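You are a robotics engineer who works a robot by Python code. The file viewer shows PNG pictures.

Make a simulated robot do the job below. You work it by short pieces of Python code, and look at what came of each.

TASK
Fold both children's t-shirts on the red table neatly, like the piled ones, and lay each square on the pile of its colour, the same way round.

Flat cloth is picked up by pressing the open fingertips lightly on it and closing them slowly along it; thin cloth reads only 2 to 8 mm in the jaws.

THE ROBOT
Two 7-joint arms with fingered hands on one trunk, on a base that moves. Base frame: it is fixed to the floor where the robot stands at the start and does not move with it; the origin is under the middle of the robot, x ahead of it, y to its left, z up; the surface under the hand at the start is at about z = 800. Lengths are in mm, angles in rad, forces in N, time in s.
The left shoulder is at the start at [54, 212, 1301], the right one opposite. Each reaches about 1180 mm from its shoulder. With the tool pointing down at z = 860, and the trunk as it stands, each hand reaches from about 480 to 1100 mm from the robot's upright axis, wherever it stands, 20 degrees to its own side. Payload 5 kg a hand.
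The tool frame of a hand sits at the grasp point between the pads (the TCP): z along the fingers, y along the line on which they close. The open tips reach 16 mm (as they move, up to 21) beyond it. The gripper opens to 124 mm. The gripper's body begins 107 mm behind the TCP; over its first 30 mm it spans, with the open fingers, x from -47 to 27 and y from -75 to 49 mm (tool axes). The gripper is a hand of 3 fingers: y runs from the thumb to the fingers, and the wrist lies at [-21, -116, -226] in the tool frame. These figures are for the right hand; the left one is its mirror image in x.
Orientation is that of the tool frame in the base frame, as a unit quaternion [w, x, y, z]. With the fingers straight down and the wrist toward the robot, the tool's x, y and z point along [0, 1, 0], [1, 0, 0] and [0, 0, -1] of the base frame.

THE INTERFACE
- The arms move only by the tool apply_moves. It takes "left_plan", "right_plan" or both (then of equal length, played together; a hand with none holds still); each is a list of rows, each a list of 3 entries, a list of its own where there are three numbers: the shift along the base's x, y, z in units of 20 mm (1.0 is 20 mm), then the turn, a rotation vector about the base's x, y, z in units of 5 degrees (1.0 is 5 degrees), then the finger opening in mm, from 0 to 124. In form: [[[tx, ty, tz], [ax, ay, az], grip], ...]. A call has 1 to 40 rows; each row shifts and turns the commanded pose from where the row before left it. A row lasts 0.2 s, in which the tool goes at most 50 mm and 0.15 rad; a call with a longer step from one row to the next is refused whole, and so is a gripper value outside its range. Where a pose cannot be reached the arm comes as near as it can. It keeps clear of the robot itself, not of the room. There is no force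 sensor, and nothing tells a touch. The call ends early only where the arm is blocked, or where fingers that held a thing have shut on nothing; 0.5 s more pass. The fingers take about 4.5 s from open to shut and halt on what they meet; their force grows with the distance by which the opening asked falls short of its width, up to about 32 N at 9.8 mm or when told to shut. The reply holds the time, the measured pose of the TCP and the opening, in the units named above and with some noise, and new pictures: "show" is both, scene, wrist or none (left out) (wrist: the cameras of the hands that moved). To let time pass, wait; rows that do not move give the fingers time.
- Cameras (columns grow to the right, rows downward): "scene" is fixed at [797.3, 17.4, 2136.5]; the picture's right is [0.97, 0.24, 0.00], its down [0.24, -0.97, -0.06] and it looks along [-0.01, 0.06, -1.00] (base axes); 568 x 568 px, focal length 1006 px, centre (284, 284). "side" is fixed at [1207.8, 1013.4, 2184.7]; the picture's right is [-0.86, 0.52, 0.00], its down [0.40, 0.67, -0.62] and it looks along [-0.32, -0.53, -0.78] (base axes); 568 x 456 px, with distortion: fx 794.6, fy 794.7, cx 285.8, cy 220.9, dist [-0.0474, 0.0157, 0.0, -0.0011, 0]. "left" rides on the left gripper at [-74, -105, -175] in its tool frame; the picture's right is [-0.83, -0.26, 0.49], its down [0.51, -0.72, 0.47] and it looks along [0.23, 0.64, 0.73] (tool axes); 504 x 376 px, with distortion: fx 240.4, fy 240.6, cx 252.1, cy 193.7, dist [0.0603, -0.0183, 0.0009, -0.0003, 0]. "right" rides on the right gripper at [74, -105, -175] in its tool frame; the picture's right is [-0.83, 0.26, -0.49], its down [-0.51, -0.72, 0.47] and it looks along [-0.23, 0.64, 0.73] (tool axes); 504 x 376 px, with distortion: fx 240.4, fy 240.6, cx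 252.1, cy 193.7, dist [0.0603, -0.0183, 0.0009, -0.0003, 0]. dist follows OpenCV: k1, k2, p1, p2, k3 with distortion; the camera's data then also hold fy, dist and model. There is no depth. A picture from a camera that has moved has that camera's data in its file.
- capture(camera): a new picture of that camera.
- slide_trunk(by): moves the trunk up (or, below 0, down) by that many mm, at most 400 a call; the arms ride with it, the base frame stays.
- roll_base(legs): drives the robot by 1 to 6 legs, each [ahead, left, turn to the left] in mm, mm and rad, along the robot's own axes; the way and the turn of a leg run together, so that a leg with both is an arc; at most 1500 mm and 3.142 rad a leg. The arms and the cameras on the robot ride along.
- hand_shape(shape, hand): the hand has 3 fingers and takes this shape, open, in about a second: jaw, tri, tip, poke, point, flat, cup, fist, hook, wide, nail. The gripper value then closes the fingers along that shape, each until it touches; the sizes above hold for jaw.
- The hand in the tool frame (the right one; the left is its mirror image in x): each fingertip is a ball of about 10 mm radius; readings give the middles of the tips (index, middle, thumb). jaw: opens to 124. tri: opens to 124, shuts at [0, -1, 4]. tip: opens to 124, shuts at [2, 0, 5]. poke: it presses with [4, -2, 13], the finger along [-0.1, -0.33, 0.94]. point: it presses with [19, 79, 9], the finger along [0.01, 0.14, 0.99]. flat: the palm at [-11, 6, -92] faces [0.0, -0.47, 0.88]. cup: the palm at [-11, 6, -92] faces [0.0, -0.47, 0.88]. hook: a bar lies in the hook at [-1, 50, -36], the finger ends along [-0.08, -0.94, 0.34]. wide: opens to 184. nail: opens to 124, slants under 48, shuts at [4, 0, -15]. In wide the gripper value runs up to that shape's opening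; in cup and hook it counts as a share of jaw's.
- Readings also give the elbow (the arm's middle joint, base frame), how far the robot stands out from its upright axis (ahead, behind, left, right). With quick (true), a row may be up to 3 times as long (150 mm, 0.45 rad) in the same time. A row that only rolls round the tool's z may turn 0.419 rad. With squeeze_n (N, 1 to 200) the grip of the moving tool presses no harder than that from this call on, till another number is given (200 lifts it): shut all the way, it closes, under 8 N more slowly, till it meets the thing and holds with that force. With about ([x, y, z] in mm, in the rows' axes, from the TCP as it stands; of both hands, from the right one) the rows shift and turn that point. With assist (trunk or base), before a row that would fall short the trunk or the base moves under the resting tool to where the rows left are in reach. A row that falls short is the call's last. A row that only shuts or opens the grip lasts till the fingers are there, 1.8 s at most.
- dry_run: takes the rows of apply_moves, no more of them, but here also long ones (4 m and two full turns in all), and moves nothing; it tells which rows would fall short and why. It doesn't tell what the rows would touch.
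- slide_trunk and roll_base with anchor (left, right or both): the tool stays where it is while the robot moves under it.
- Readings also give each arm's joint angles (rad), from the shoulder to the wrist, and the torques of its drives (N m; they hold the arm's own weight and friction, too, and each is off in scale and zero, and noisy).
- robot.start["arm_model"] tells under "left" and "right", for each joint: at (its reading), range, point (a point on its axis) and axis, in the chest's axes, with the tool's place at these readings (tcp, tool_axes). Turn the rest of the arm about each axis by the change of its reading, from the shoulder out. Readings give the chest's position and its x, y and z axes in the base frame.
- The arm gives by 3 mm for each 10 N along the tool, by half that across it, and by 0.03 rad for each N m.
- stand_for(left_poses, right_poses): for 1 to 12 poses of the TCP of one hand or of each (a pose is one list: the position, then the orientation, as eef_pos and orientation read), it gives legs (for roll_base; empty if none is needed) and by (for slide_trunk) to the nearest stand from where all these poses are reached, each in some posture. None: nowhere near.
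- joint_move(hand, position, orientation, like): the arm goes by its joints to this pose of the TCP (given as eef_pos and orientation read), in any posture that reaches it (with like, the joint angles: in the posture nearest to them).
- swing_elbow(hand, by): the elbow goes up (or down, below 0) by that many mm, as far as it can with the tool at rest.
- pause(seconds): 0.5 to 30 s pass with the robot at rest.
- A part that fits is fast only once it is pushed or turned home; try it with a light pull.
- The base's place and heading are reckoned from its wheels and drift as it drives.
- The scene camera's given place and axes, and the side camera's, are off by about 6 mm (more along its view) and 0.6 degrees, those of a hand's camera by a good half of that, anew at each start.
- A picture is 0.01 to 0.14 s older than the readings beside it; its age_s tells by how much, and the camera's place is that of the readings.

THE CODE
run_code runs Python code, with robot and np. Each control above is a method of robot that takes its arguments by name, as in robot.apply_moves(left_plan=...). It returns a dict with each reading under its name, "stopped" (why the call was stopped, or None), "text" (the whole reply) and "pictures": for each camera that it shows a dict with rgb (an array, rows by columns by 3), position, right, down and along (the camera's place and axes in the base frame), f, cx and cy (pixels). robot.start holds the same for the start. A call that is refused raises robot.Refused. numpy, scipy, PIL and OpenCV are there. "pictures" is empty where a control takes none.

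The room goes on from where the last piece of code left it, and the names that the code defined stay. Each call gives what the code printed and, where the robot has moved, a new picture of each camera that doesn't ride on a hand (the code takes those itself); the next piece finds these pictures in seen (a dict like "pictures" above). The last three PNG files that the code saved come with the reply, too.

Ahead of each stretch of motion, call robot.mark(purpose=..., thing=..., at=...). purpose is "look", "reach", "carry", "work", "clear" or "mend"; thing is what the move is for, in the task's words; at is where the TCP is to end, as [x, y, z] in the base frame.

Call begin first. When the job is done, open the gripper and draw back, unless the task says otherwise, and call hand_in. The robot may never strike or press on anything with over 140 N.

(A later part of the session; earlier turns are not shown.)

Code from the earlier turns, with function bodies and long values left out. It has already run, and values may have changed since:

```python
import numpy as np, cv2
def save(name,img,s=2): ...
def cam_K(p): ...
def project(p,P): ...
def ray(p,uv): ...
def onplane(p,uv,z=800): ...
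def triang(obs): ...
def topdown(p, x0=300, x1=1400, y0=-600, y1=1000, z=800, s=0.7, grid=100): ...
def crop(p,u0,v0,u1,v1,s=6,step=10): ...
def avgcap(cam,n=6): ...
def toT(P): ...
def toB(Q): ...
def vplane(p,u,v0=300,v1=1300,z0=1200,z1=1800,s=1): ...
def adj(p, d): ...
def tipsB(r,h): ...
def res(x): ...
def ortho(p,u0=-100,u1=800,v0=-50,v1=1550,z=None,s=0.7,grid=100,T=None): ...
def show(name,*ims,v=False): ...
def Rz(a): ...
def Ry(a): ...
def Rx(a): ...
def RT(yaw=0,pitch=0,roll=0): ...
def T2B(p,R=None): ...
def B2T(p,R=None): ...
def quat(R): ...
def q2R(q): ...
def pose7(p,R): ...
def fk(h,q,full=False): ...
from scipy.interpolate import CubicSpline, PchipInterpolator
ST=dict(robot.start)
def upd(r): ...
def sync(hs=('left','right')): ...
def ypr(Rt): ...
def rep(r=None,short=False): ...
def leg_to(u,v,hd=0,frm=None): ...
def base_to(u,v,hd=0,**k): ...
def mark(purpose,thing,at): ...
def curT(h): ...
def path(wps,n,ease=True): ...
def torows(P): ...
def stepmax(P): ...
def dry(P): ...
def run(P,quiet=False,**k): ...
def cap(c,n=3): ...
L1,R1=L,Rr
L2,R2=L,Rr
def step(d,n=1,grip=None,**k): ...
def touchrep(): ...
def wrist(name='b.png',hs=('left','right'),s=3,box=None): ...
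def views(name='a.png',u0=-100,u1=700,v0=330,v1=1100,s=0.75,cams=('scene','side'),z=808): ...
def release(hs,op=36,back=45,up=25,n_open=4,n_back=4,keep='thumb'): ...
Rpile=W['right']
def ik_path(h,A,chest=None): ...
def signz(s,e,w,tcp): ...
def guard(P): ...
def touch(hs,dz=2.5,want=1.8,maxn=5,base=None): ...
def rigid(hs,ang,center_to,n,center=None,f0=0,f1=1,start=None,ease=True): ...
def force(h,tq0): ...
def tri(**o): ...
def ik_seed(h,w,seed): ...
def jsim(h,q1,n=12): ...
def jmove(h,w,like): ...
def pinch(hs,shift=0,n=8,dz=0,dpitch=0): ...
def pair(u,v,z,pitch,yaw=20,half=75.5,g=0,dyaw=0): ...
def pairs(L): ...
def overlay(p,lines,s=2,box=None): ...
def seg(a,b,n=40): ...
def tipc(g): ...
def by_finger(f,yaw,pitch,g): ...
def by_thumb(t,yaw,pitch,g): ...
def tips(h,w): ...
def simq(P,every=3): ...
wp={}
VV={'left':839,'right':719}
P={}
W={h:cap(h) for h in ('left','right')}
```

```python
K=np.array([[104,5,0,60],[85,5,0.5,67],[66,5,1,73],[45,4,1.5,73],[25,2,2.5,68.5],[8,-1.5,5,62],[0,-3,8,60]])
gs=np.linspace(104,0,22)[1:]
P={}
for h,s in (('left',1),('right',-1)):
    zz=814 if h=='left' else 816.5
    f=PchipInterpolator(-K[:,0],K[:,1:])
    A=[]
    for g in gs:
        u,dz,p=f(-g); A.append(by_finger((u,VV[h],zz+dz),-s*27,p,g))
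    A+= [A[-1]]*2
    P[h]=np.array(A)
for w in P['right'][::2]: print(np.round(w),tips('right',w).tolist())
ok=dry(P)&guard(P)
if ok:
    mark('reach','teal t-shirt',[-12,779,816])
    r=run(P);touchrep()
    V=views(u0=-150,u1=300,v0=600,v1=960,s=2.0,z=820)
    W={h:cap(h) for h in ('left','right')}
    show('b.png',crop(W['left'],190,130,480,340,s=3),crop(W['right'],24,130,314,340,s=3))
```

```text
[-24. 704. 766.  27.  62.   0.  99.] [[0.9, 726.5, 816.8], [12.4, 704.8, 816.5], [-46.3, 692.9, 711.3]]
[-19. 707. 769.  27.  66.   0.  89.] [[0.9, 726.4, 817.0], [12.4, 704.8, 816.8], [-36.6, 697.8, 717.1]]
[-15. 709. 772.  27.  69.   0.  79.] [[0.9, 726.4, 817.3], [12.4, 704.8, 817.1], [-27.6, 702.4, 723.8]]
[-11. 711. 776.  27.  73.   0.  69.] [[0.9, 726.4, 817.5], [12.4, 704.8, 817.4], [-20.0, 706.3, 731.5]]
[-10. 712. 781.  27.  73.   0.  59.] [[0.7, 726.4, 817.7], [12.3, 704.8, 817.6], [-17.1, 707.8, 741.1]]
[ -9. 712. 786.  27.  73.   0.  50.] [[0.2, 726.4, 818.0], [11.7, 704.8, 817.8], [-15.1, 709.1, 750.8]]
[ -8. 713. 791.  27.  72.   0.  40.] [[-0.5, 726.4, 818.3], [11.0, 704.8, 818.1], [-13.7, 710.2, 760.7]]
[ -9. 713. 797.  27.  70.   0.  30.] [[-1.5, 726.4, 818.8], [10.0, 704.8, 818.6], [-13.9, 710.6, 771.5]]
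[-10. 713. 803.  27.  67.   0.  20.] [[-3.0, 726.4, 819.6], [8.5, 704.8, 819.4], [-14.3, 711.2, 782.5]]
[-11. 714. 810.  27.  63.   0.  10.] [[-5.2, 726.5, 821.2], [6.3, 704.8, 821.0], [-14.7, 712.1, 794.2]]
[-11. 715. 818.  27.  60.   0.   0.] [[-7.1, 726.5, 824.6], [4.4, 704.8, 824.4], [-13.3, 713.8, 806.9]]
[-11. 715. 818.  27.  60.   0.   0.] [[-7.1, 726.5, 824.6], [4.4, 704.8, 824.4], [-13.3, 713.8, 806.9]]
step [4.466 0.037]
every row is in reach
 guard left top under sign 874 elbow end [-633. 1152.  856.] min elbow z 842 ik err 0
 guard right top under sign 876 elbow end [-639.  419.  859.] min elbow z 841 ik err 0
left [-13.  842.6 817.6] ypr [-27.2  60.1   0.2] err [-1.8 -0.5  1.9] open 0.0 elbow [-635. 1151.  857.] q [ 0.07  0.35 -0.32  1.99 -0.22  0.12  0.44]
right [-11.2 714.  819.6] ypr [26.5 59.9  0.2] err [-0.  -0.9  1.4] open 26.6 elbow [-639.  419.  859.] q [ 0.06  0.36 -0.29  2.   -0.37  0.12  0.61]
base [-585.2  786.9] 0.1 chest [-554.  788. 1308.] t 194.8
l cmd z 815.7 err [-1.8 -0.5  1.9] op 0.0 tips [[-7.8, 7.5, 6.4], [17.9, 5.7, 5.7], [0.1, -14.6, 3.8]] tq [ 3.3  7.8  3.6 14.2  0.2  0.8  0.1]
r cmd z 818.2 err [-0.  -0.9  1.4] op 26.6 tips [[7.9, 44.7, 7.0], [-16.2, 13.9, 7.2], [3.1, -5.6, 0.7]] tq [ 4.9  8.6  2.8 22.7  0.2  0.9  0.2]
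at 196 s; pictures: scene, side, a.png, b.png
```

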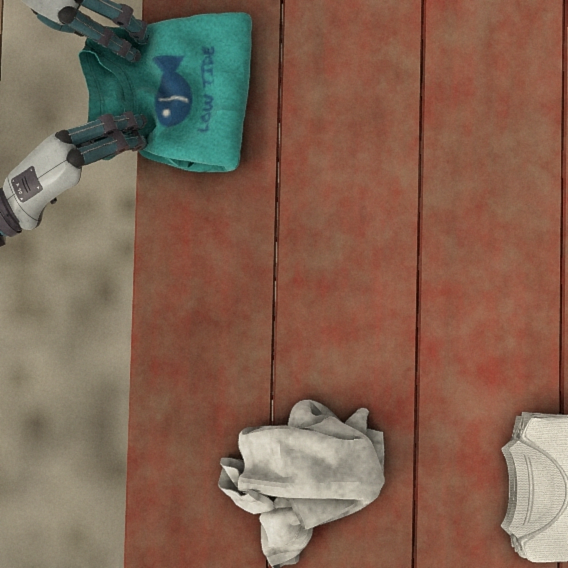

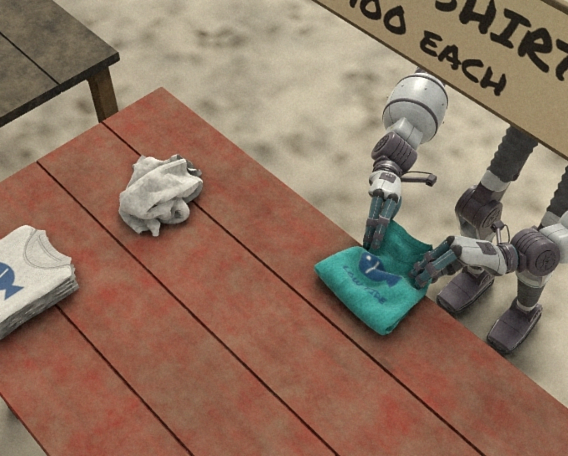

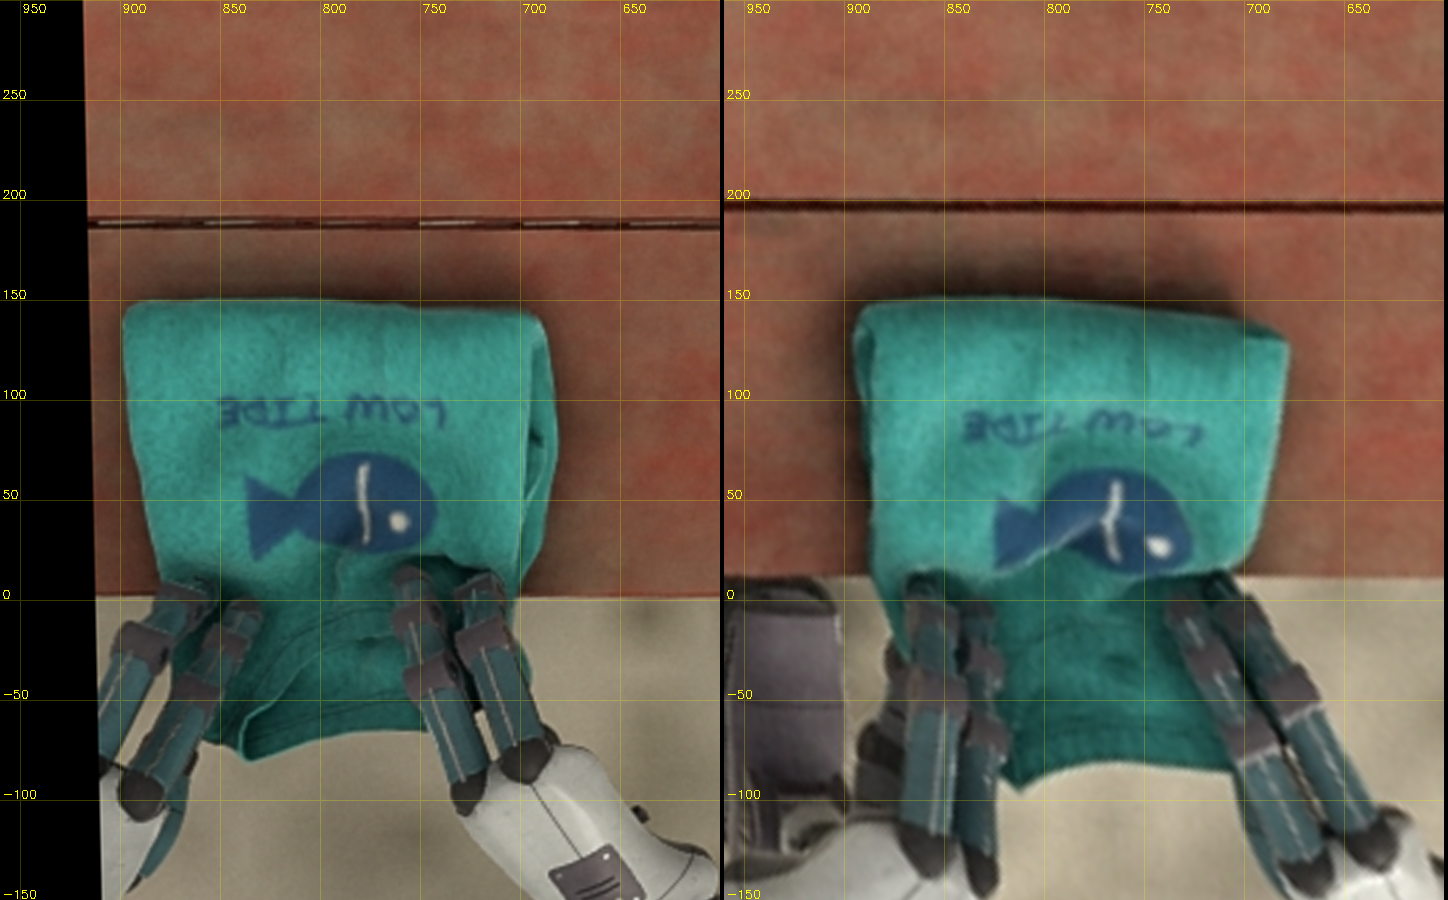

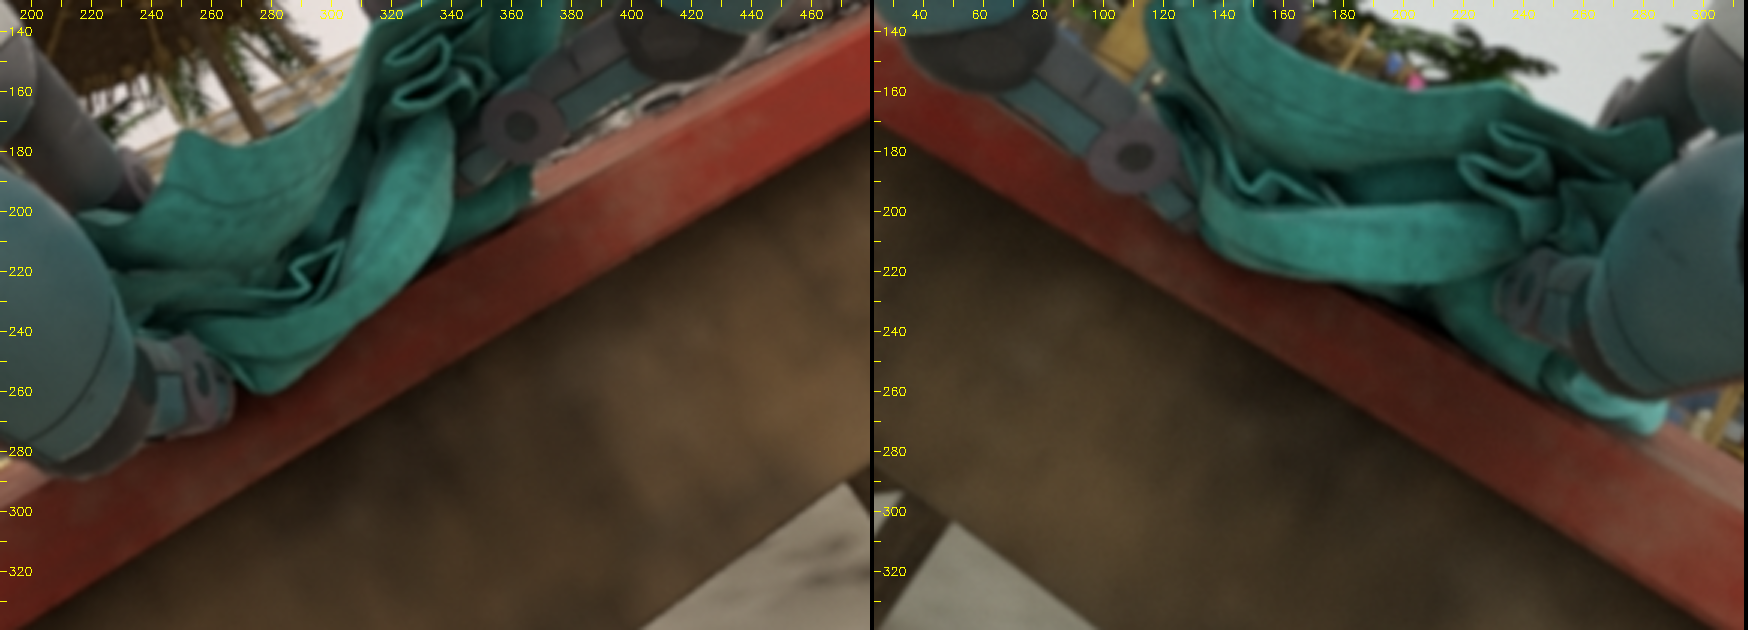

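```python
show('a.png',crop(W['left'],230,20,460,230,s=4),crop(W['right'],130,110,360,320,s=4))
show('b.png',crop(V['side'],320,170,500,340,s=5),crop(V['scene'],50,10,220,180,s=5))
print(r['text'])
```

```text
clock: 194.8
left_eef_pos: [497.3, 344.1, 817.6]
left_orientation: [0.395, 0.684, 0.531, 0.308]
left_opening: 0.0
left_shape: jaw
left_fingertips: [[-7.8, 7.5, 6.4], [17.9, 5.7, 5.7], [0.1, -14.6, 3.8]]
left_joint angles: [0.072, 0.346, -0.321, 1.988, -0.223, 0.119, 0.443]
left_joint torques: [3.33, 7.82, 3.56, 14.24, 0.22, 0.83, 0.12]
left_elbow: [-176.9, 508.1, 857.0]
right_eef_pos: [527.4, 219.0, 819.6]
right_orientation: [0.213, 0.371, 0.783, 0.452]
right_opening: 26.6
right_shape: jaw
right_fingertips: [[7.9, 44.7, 7.0], [-16.2, 13.9, 7.2], [3.1, -5.6, 0.7]]
right_joint angles: [0.061, 0.356, -0.286, 1.995, -0.368, 0.122, 0.611]
right_joint torques: [4.86, 8.62, 2.76, 22.73, 0.18, 0.87, 0.17]
right_elbow: [-20.0, -206.9, 859.0]
left joints allow a turn about the tool's z of: [2.094, -0.349]
right joints allow a turn about the tool's z of: [0.524, -1.571]
trunk travel left (down, up): [-489.0, 74.0]
robot x, y, heading: [-48.6, 163.7, 0.224]
stands out: [620.0, 260.0, 440.0, 450.0]
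chest position: [-18.4, 171.3, 1307.7]
chest axes: [[0.9103, 0.205, -0.3596], [-0.2196, 0.9756, 0.0003], [0.3509, 0.0787, 0.9331]]
at 196 s; pictures: a.png, b.png
```

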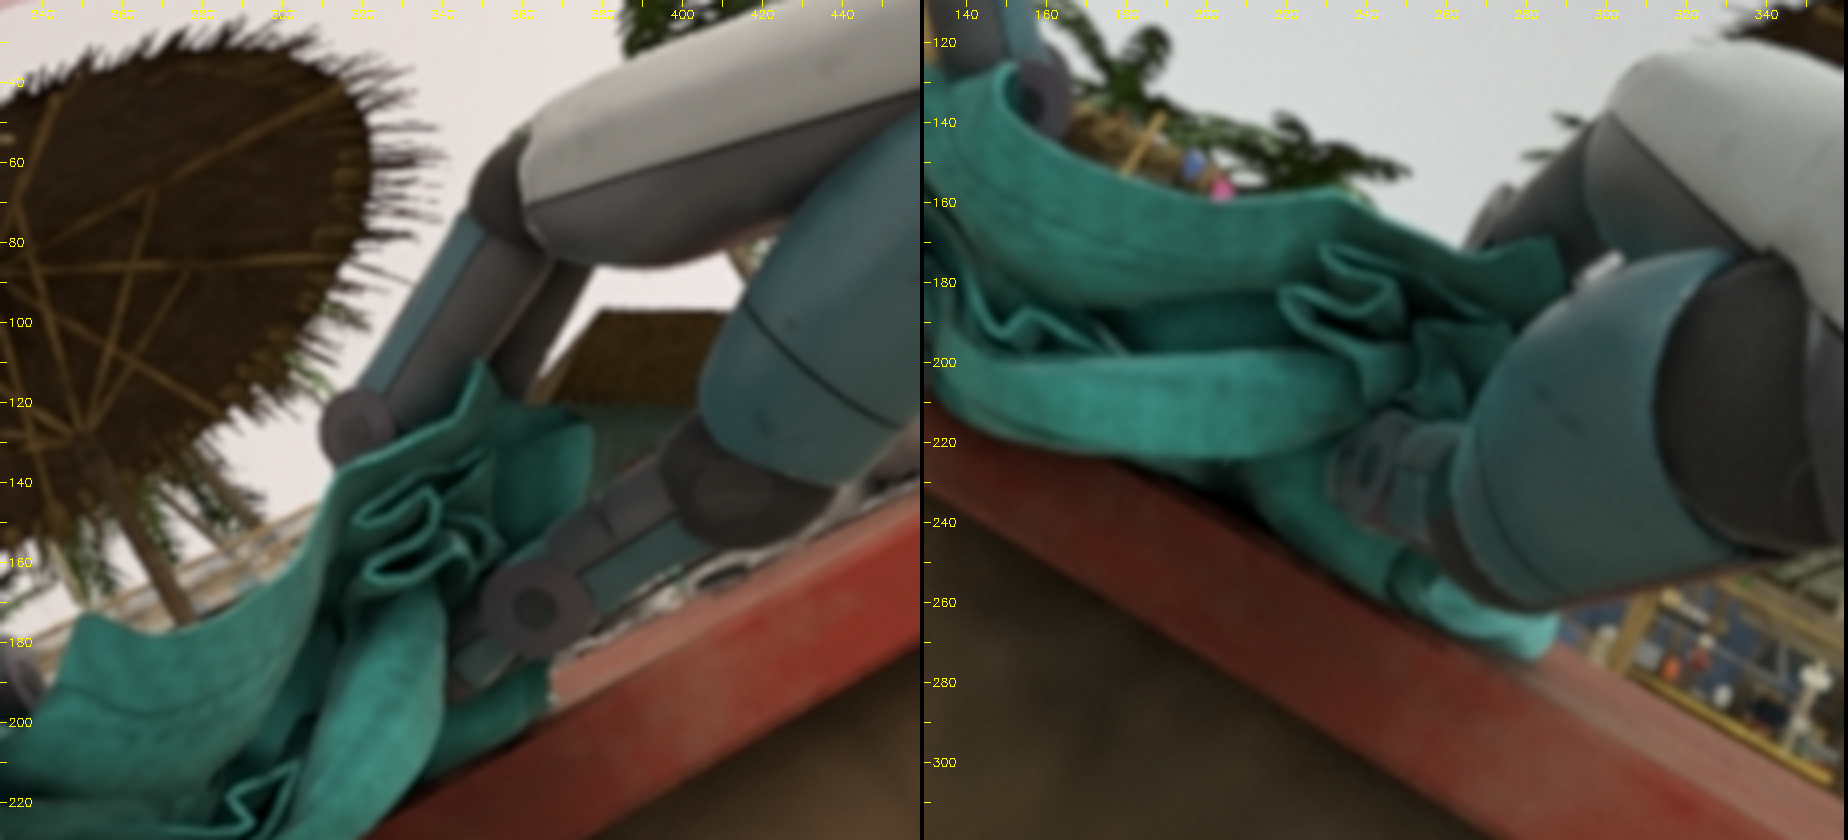

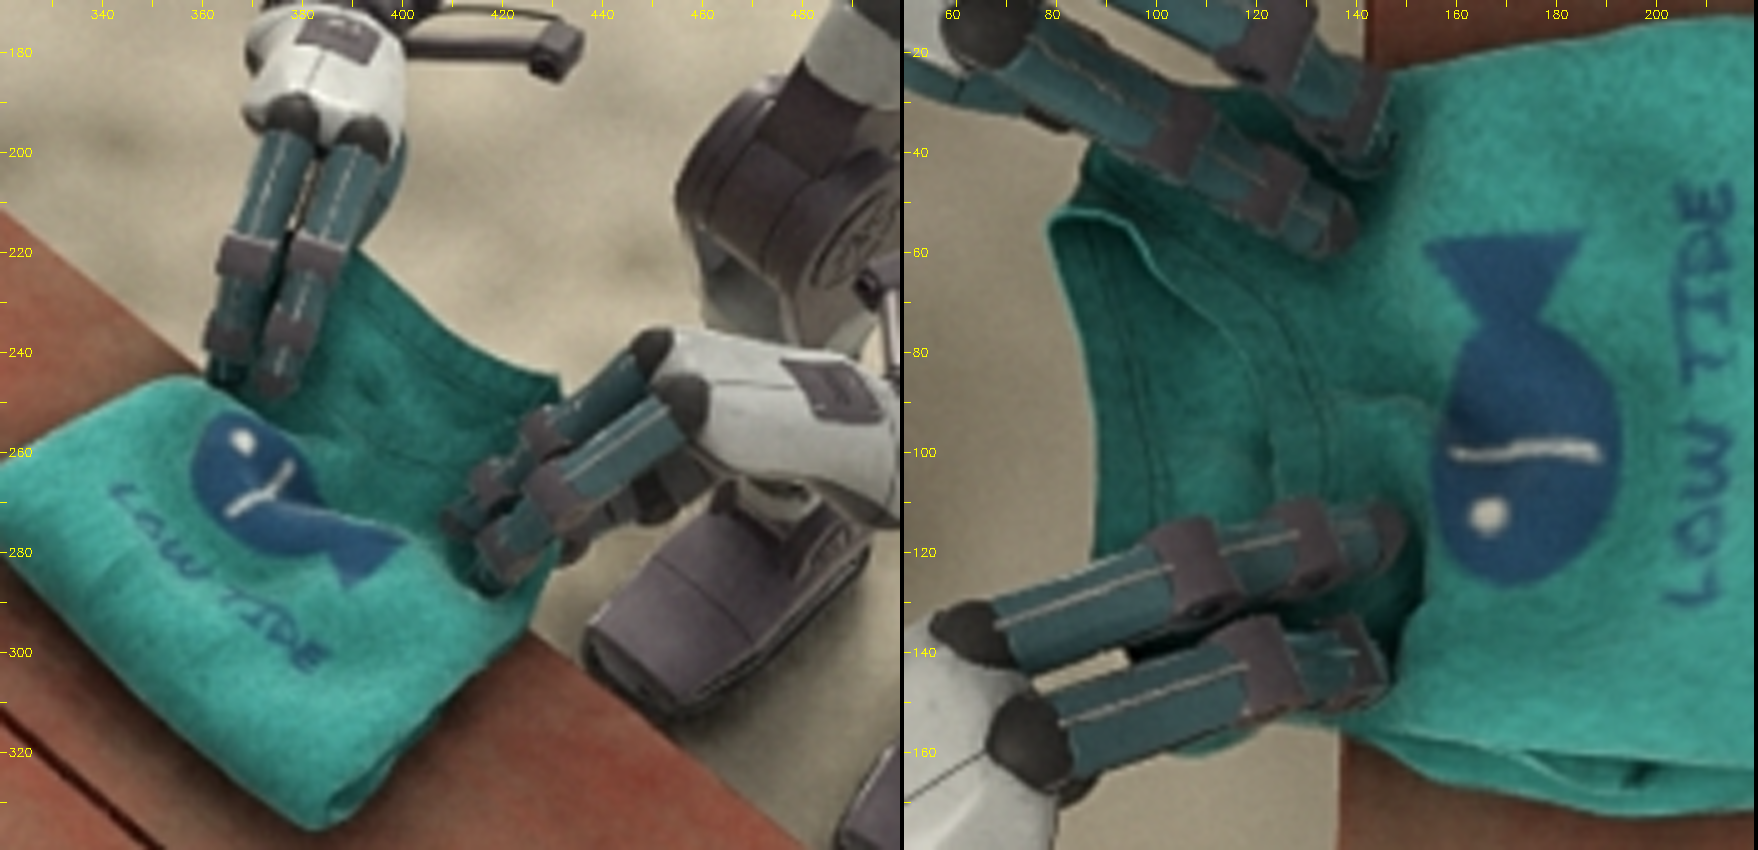

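```python
c=curT('right');R_=RT(*c[3:6])
A=[]
for g in (16,16,16,16):
    e=c.copy();e[6]=g;e[:3]+=R_[:,1]*4;A.append(e)
mark('mend','teal t-shirt',c[:3])
r=run({'right':np.array(A)},quiet=True);touchrep()
```

```text
l cmd z 815.7 err [-1.6  0.1  1.5] op 0.0 tips [[-7.8, 7.5, 6.4], [19.2, 6.3, 6.3], [0.4, -14.6, 4.1]] tq [ 3.2  7.2  4.2 15.3  0.2  1.1  0.2]
r cmd z 821.7 err [ 0.1 -0.6  0.6] op 18.9 tips [[8.7, 12.4, 3.6], [-15.4, 17.3, 2.3], [0.5, -14.0, 2.2]] tq [ 6.7  9.6  4.8 24.3  0.1  1.2  0.2]
at 197 s; pictures: scene, side
```

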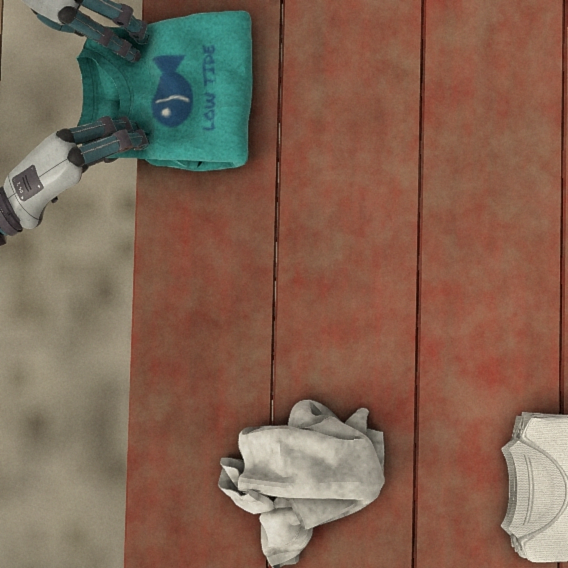

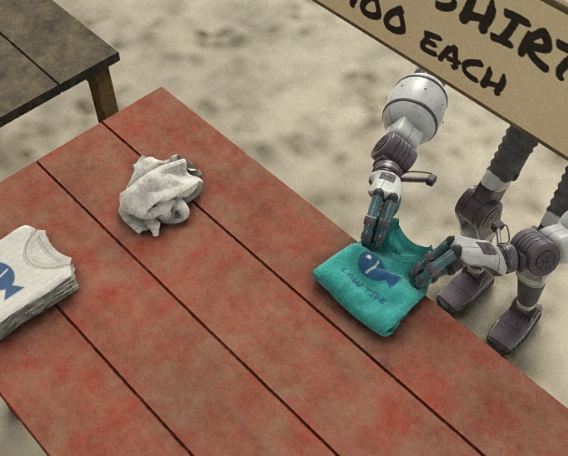

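```python
c=curT('right');R_=RT(*c[3:6]);cl=curT('left')
A=[]
for g,k in ((10,1),(4,2),(0,3),(0,3),(0,3)):
    e=c.copy();e[6]=g;e[:3]-=R_[:,1]*k;A.append(e)
mark('reach','teal t-shirt',c[:3])
r=run({'right':np.array(A)},quiet=True);touchrep()
P=path(pairs([dict(u=-4,v=779,z=850,pitch=60,yaw=27,half=65),dict(u=25,v=779,z=915,pitch=57,yaw=26,half=66),dict(u=70,v=779,z=985,pitch=53,yaw=25,half=67),dict(u=90,v=779,z=1060,pitch=50,yaw=25,half=67)]),14)
tp=np.array(ST['right_fingertips'])
if tp[0][1]<20 and dry(P) and guard(P):
    mark('carry','teal t-shirt',[90,779,1060])
    r=run(P);touchrep()
    V={c:cap(c) for c in ('scene','side')}
    W={h:cap(h) for h in ('left','right')}
    show('a.png',crop(V['side'],250,90,520,360,s=3,step=0),crop(V['scene'],40,0,310,270,s=3,step=0))
    show('b.png',crop(W['left'],0,0,504,376,s=1.8,step=0),crop(W['right'],0,0,504,376,s=1.8,step=0))
```

```text
l cmd z 815.7 err [-1.8  0.2  1.4] op 0.0 tips [[-7.8, 7.5, 6.4], [19.2, 6.3, 6.3], [0.4, -14.6, 4.1]] tq [ 3.1  7.1  4.2 15.2  0.2  1.   0.2]
r cmd z 819.1 err [-0.3  0.7  2.2] op 7.0 tips [[3.5, 13.5, 5.6], [-13.9, 12.2, 3.0], [-1.6, -11.1, 1.9]] tq [ 5.7 11.1  4.4 21.   0.   0.6  0. ]
step [2.3779e+01 2.3000e-02]
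every row is in reach
 guard left top under sign 1163 elbow end [-404. 1244.  909.] min elbow z 856 ik err 0
 guard right top under sign 1163 elbow end [-398.  284.  945.] min elbow z 860 ik err 0
left [  88.2  846.6 1059.6] ypr [-24.8  49.8  -0.1] err [-1.8  0.6 -0.4] open 0.0 elbow [-407. 1242.  908.] q [ 0.6   0.56 -0.45  2.28  0.1  -0.72  0.53]
right [  90.2  712.7 1060.6] ypr [24.4 50.2  0.3] err [0.2 0.7 0.6] open 3.0 elbow [-401.  289.  941.] q [ 0.64  0.68 -0.51  2.28  0.04 -0.68  0.7 ]
base [-585.2  786.9] 0.1 chest [-554.  788. 1308.] t 202.1
l cmd z 1060.0 err [-1.8  0.6 -0.4] op 0.0 tips [[-7.8, 7.5, 6.4], [19.5, 3.7, 5.3], [0.4, -14.6, 4.1]] tq [18.  11.5 13.  13.  -0.9  2.3  0.2]
r cmd z 1060.0 err [0.2 0.7 0.6] op 3.0 tips [[15.5, 11.3, 4.4], [-16.4, 10.1, 3.8], [1.3, -9.8, 2.3]] tq [23.3 16.9 14.2 17.  -1.1  1.2  0.2]
at 202 s; pictures: scene, side, a.png, b.png
```

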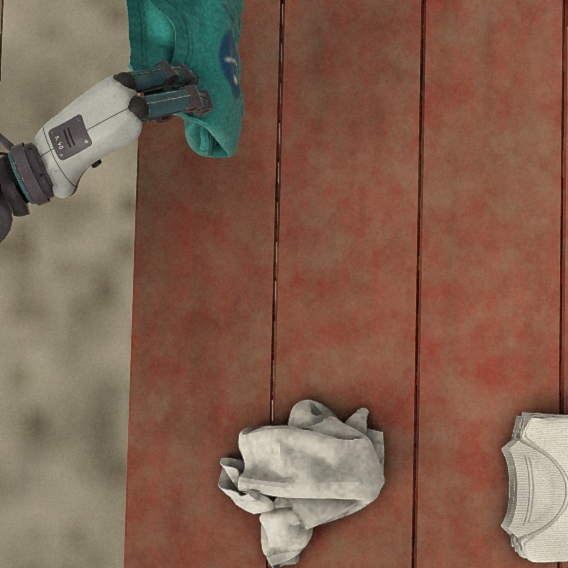

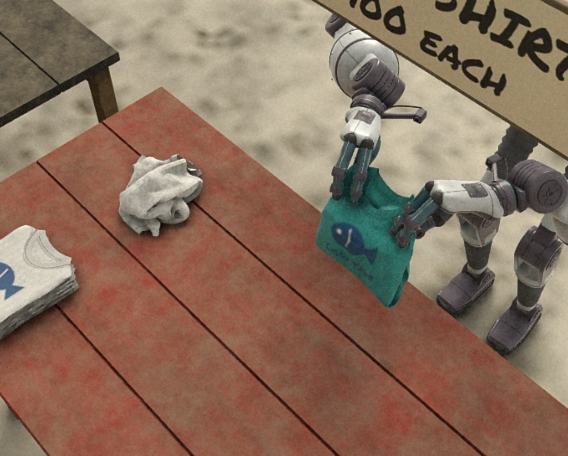

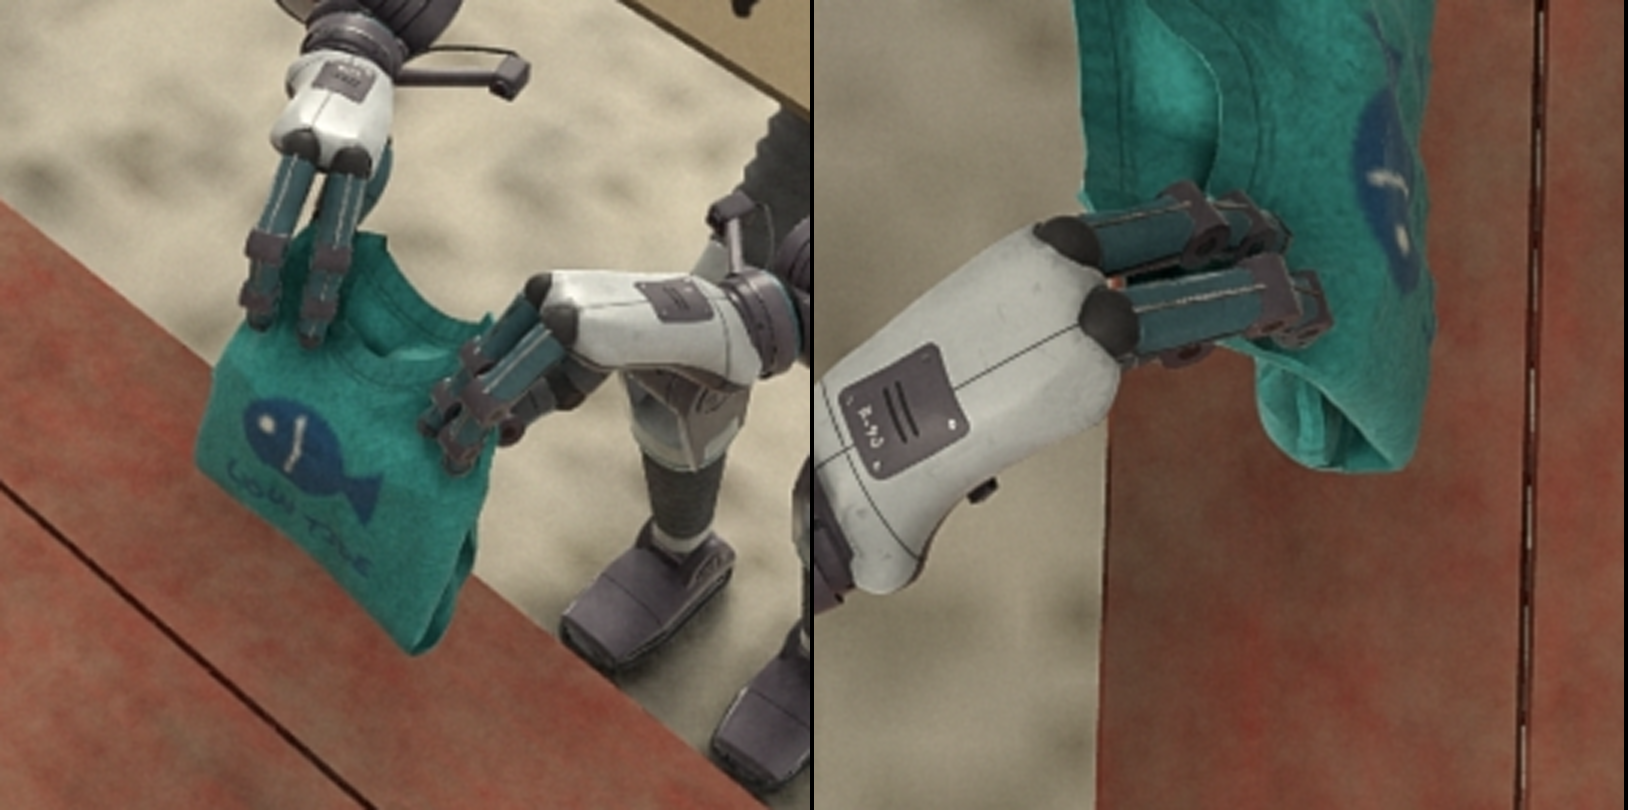

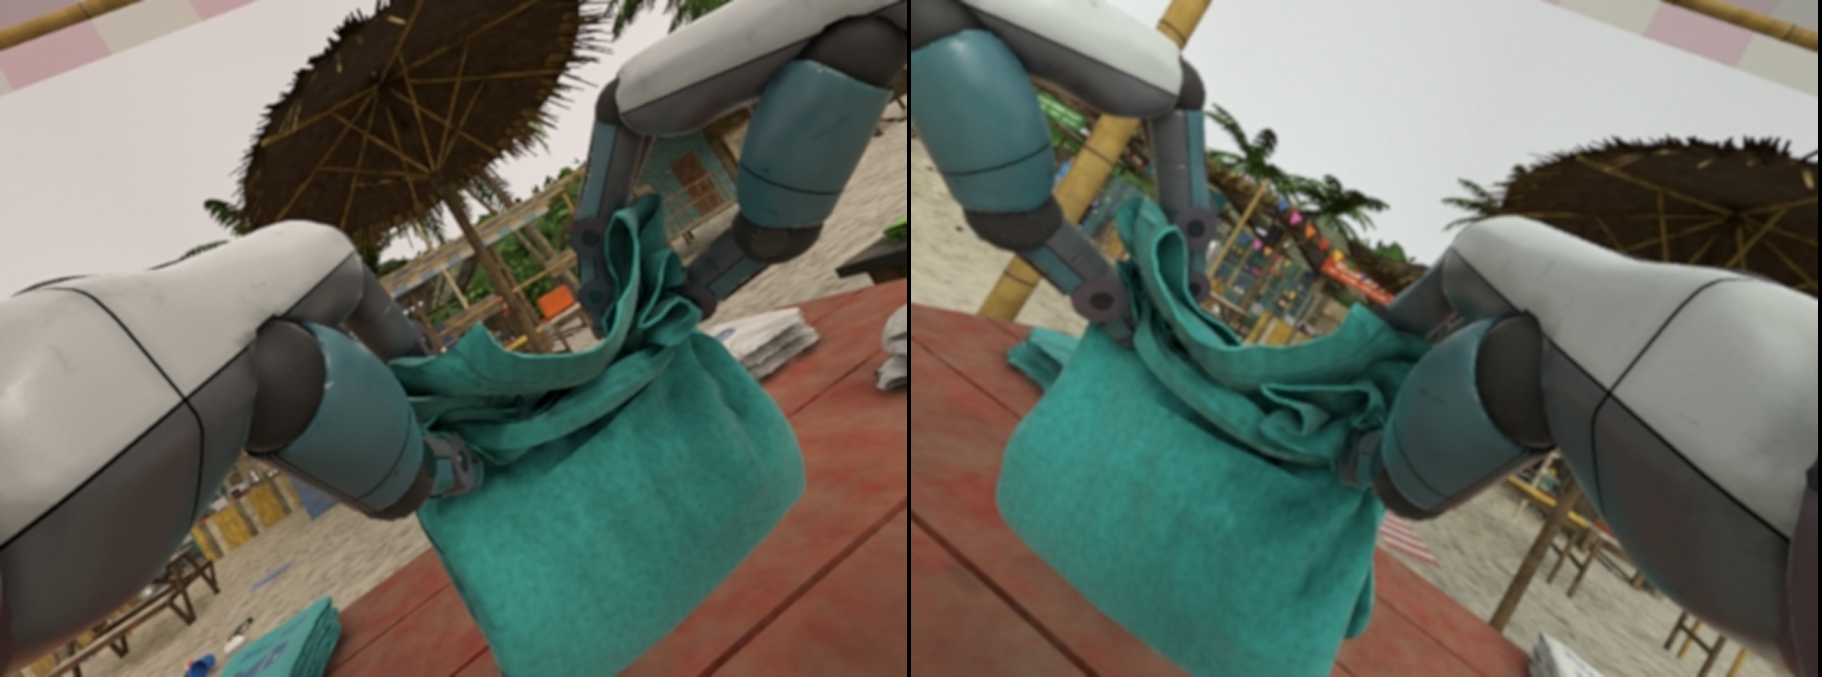

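```python
Wh=dict(W)
ims=[]
for nm,p in (('L1',L1),('L2',L2),('Rpile',Rpile),('Wl',W['left']),('Wr',W['right'])):
    print(nm,np.round(B2T(p['position'])))
    ims.append(ortho(p,420,800,1060,1420,z=850,s=1.2,grid=50))
show('a.png',*ims[:3]);show('b.png',*ims[3:])
```

```text
L1 [-356. 1040. 1226.]
L2 [ 144.  899. 1019.]
Rpile [ 326.  871. 1047.]
Wl [-125.  865. 1090.]
Wr [-124.  694. 1094.]
at 202 s; pictures: a.png, b.png
```

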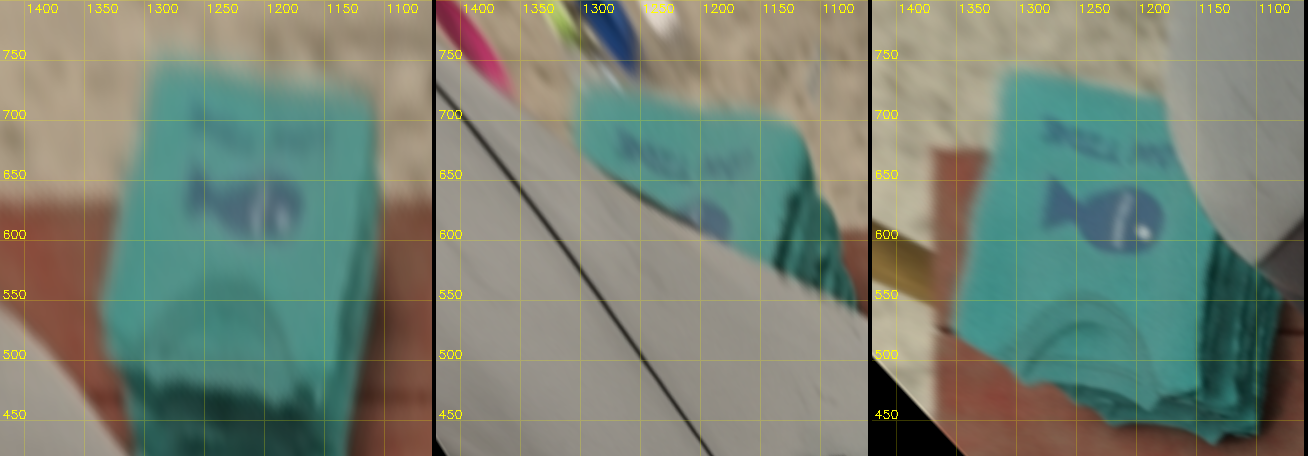

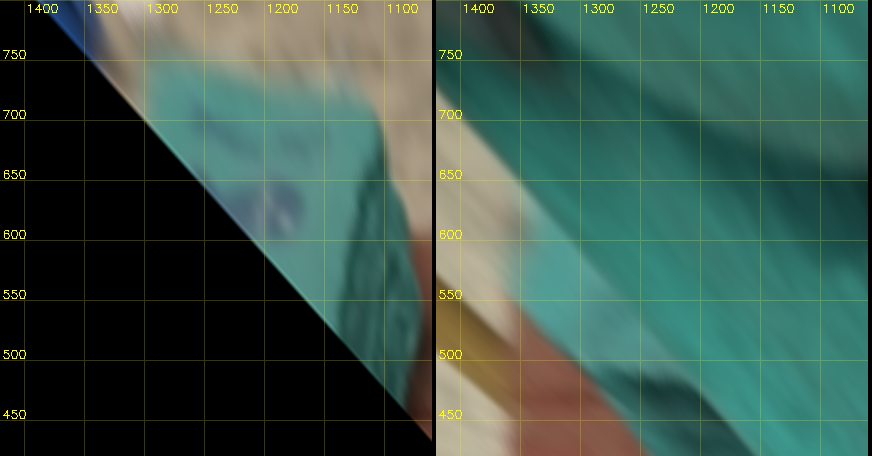

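```python
mark('carry','teal t-shirt',[220,1215,1060])
r=base_to(-455,1280,-5)
print(ST['stands out'])
W={h:cap(h) for h in ('left','right')}
PILE=np.array([[724,1280],[690,1095],[472,1134],[516,1327]],float)
def poly(C,z,n=12):
    return sum([seg((*C[i],z),(*C[(i+1)%len(C)],z),n) for i in range(len(C))],[])
LN=[(seg((u,700,802),(u,1500,802),60),(255,255,255)) for u in (189,378,568,760)]+[(seg((0,1492,802),(760,1492,802),40),(255,255,0)),(poly(PILE,857),(255,0,255))]
show('b.png',overlay(W['left'],LN,2),overlay(W['right'],LN,2))
```

```text
STOPPED: stopped in leg 1: the robot was blocked (the scanner: something stands in an arm's way); the commanded pose is now the measured one
left [ 193.5 1204.7 1059.5] ypr [-28.8  49.8  -0. ] err [0. 0. 0.] open 0.0 elbow [-274. 1633.  907.] q [ 0.6   0.56 -0.45  2.28  0.1  -0.72  0.53]
right [ 186.7 1070.7 1060.2] ypr [20.7 49.6 -0.1] err [0. 0. 0.] open 2.9 elbow [-330.  680.  943.] q [ 0.65  0.68 -0.52  2.28  0.04 -0.69  0.69]
base [-485.5 1193.5] -4.1 chest [-451. 1190. 1308.] t 210.7
[720.0, 260.0, 540.0, 590.0]
at 211 s; pictures: scene, side
```

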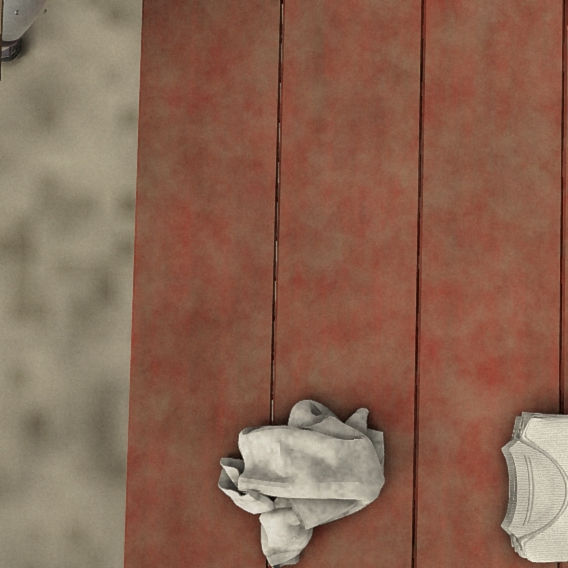

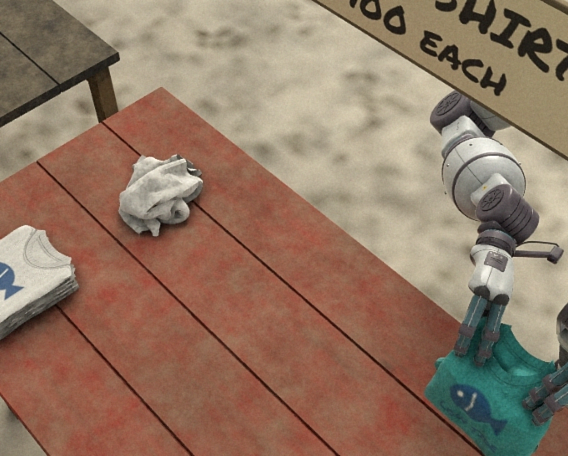

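```python
print(r['text'])
W={h:cap(h) for h in ('left','right')}
PILE=np.array([[724,1280],[690,1095],[472,1134],[516,1327]],float)
def poly(C,z,n=12):
    return sum([seg((*C[i],z),(*C[(i+1)%len(C)],z),n) for i in range(len(C))],[])
LN=[(seg((u,700,802),(u,1500,802),60),(255,255,255)) for u in (189,378,568,760)]+[(seg((0,1492,802),(760,1492,802),40),(255,255,0)),(poly(PILE,857),(255,0,255))]
show('b.png',overlay(W['left'],LN,2),overlay(W['right'],LN,2))
show('a.png',*[crop(robot.start['pictures'][h],0,0,504,376,s=1.8,step=0) for h in ('left','right')]) if 'left' in robot.start['pictures'] else None
```

```text
clock: 210.7
left_eef_pos: [619.0, 742.7, 1059.5]
left_orientation: [0.337, 0.725, 0.545, 0.253]
left_opening: 0.0
left_shape: jaw
left_fingertips: [[-7.8, 7.5, 6.4], [17.6, 4.1, 5.2], [0.4, -14.6, 4.1]]
left_joint angles: [0.604, 0.564, -0.454, 2.285, 0.103, -0.716, 0.527]
left_joint torques: [17.45, 12.29, 12.69, 12.69, -0.93, 2.19, 0.13]
left_elbow: [68.9, 1057.9, 906.9]
right_eef_pos: [641.9, 610.5, 1060.2]
right_orientation: [0.2, 0.431, 0.799, 0.369]
right_opening: 2.9
right_shape: jaw
right_fingertips: [[16.0, 9.5, 4.7], [-16.4, 10.3, 4.3], [1.3, -9.8, 2.3]]
right_joint angles: [0.653, 0.682, -0.517, 2.283, 0.044, -0.693, 0.693]
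right_joint torques: [24.67, 16.48, 13.72, 17.25, -1.08, 1.04, 0.16]
right_elbow: [223.8, 116.0, 943.0]
trunk travel left (down, up): [-490.0, 74.0]
robot x, y, heading: [-40.9, 582.3, 0.15]
stands out: [720.0, 260.0, 540.0, 590.0]
chest position: [-6.3, 586.3, 1308.4]
chest axes: [[0.9223, 0.1427, -0.3591], [-0.1529, 0.9882, 0.0], [0.3548, 0.0549, 0.9333]]
stopped in leg 1: the robot was blocked (the scanner: something stands in an arm's way); the commanded pose is now the measured one
at 212 s; pictures: a.png
```

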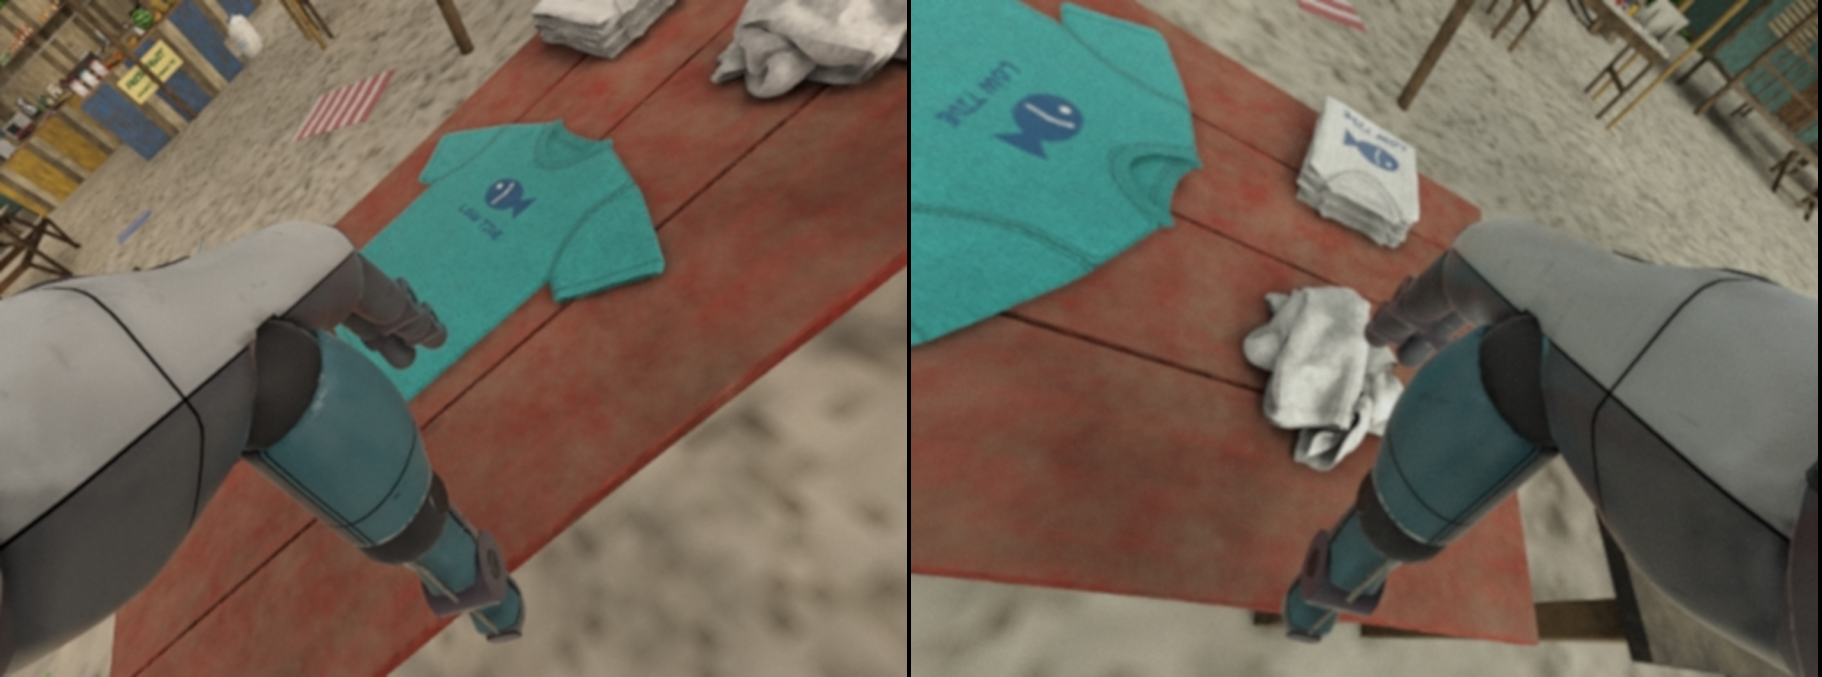

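```python
show('b.png',overlay(W['left'],LN,1.9),overlay(W['right'],LN,1.9))
```

```text
at 212 s; pictures: b.png
```

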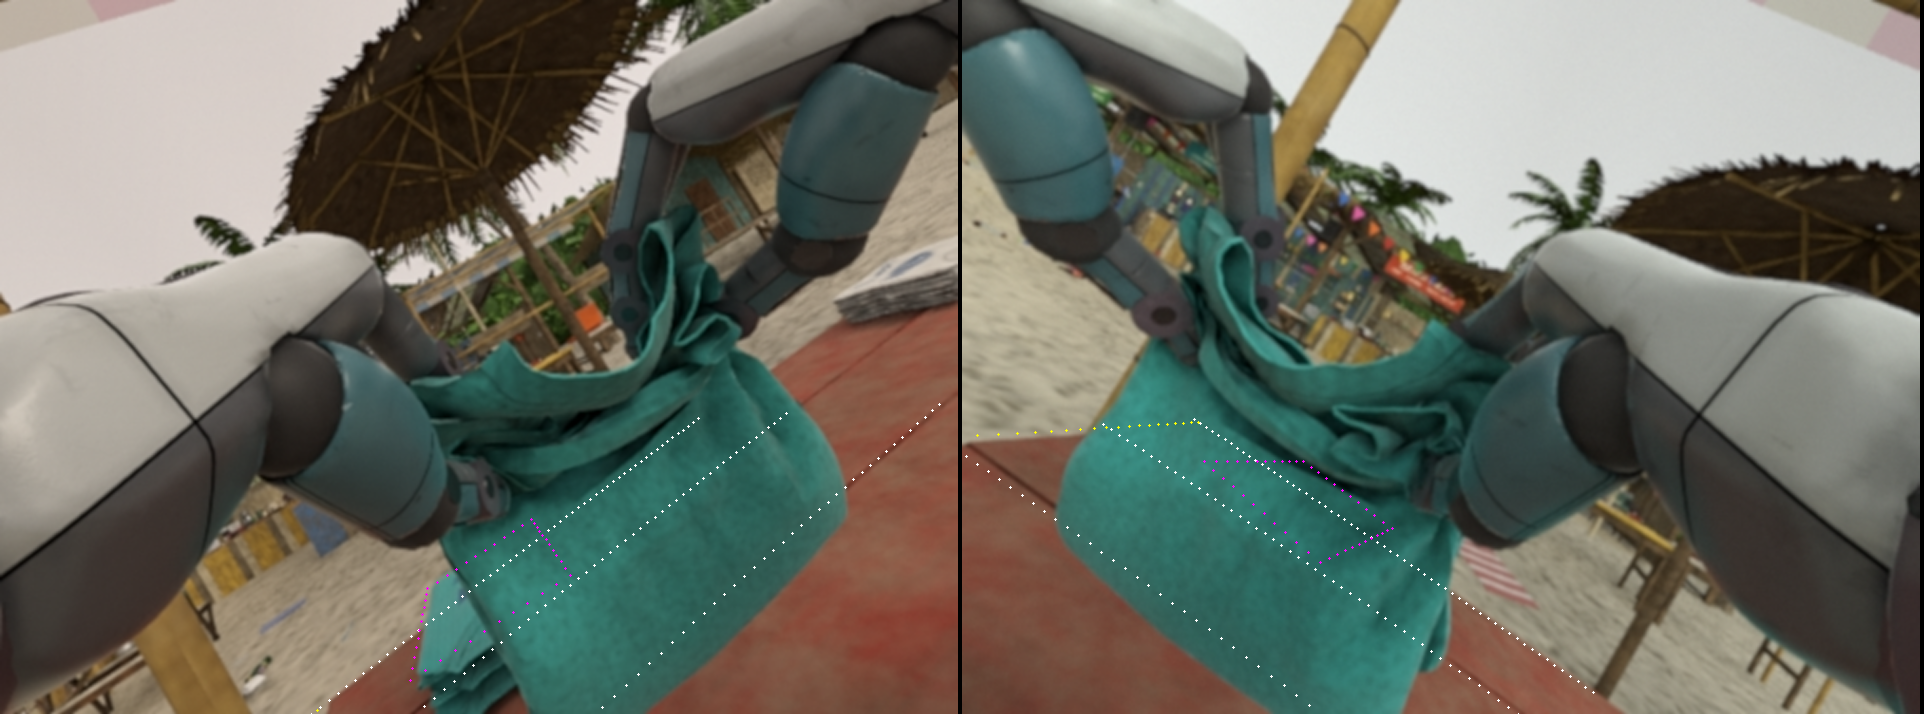

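```python
pics={k:v for k,v in globals().items() if isinstance(v,dict) and 'rgb' in v and 'position' in v}
for k,v in list(globals().items()):
    if isinstance(v,dict):
        for k2,v2 in v.items():
            if isinstance(v2,dict) and 'rgb' in v2 and 'position' in v2: pics[k+'.'+str(k2)]=v2
def vis(p,X):
    q=np.ravel(project(p,T2B(np.array(X,float)))); return 0<=q[0]<p['rgb'].shape[1] and 0<=q[1]<p['rgb'].shape[0]
good=[]
for k,p in pics.items():
    a=[vis(p,X) for X in ((-274,1780,907),(-150,1780,907),(23,1772,907),(23,1772,1300),(-274,1780,300),(23,1772,300))]
    if any(a): print(k,np.round(B2T(p['position'])),a); good.append(k)
```

```text
Traceback (most recent call last):
  File "code90", line 4, in <module>
    for k2,v2 in v.items():
                 ~~~~~~~^^
RuntimeError: dictionary changed size during iteration
at 212 s; pictures: none, as the robot has not moved
```

```python
def allpics():
    out={}
    for k,v in list(globals().items()):
        if k in('pics',): continue
        if isinstance(v,dict):
            if 'rgb' in v and 'position' in v: out[k]=v
            else:
                for k2,v2 in list(v.items()):
                    if isinstance(v2,dict) and 'rgb' in v2 and 'position' in v2: out[k+'.'+str(k2)]=v2
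    return out
pics=allpics()
def vis(p,X):
    q=np.ravel(project(p,T2B(np.array(X,float)))); return 0<=q[0]<p['rgb'].shape[1] and 0<=q[1]<p['rgb'].shape[0]
good=[]
for k,p in pics.items():
    a=[int(vis(p,X)) for X in ((-274,1780,907),(-150,1780,907),(23,1772,907),(23,1772,1300),(-274,1780,300),(23,1772,300))]
    if any(a): print(k,np.round(B2T(p['position'])),a); good.append(k)
LP=[(seg((23,1772,0),(23,1772,2000),40),(255,0,255)),(seg((-274,1780,0),(-274,1780,2000),40),(0,255,255)),(seg((0,1000,802),(0,1492,802),30),(255,255,0))]
if good: show('a.png',*[overlay(pics[k],LP,1.8) for k in good[:2]])
```

```text
v.L [-259.  836. 1256.] [0, 0, 0, 0, 0, 1]
v.L1 [-356. 1040. 1226.] [0, 1, 1, 0, 0, 1]
L [-259.  836. 1256.] [0, 0, 0, 0, 0, 1]
L1 [-356. 1040. 1226.] [0, 1, 1, 0, 0, 1]
at 212 s; pictures: a.png
```

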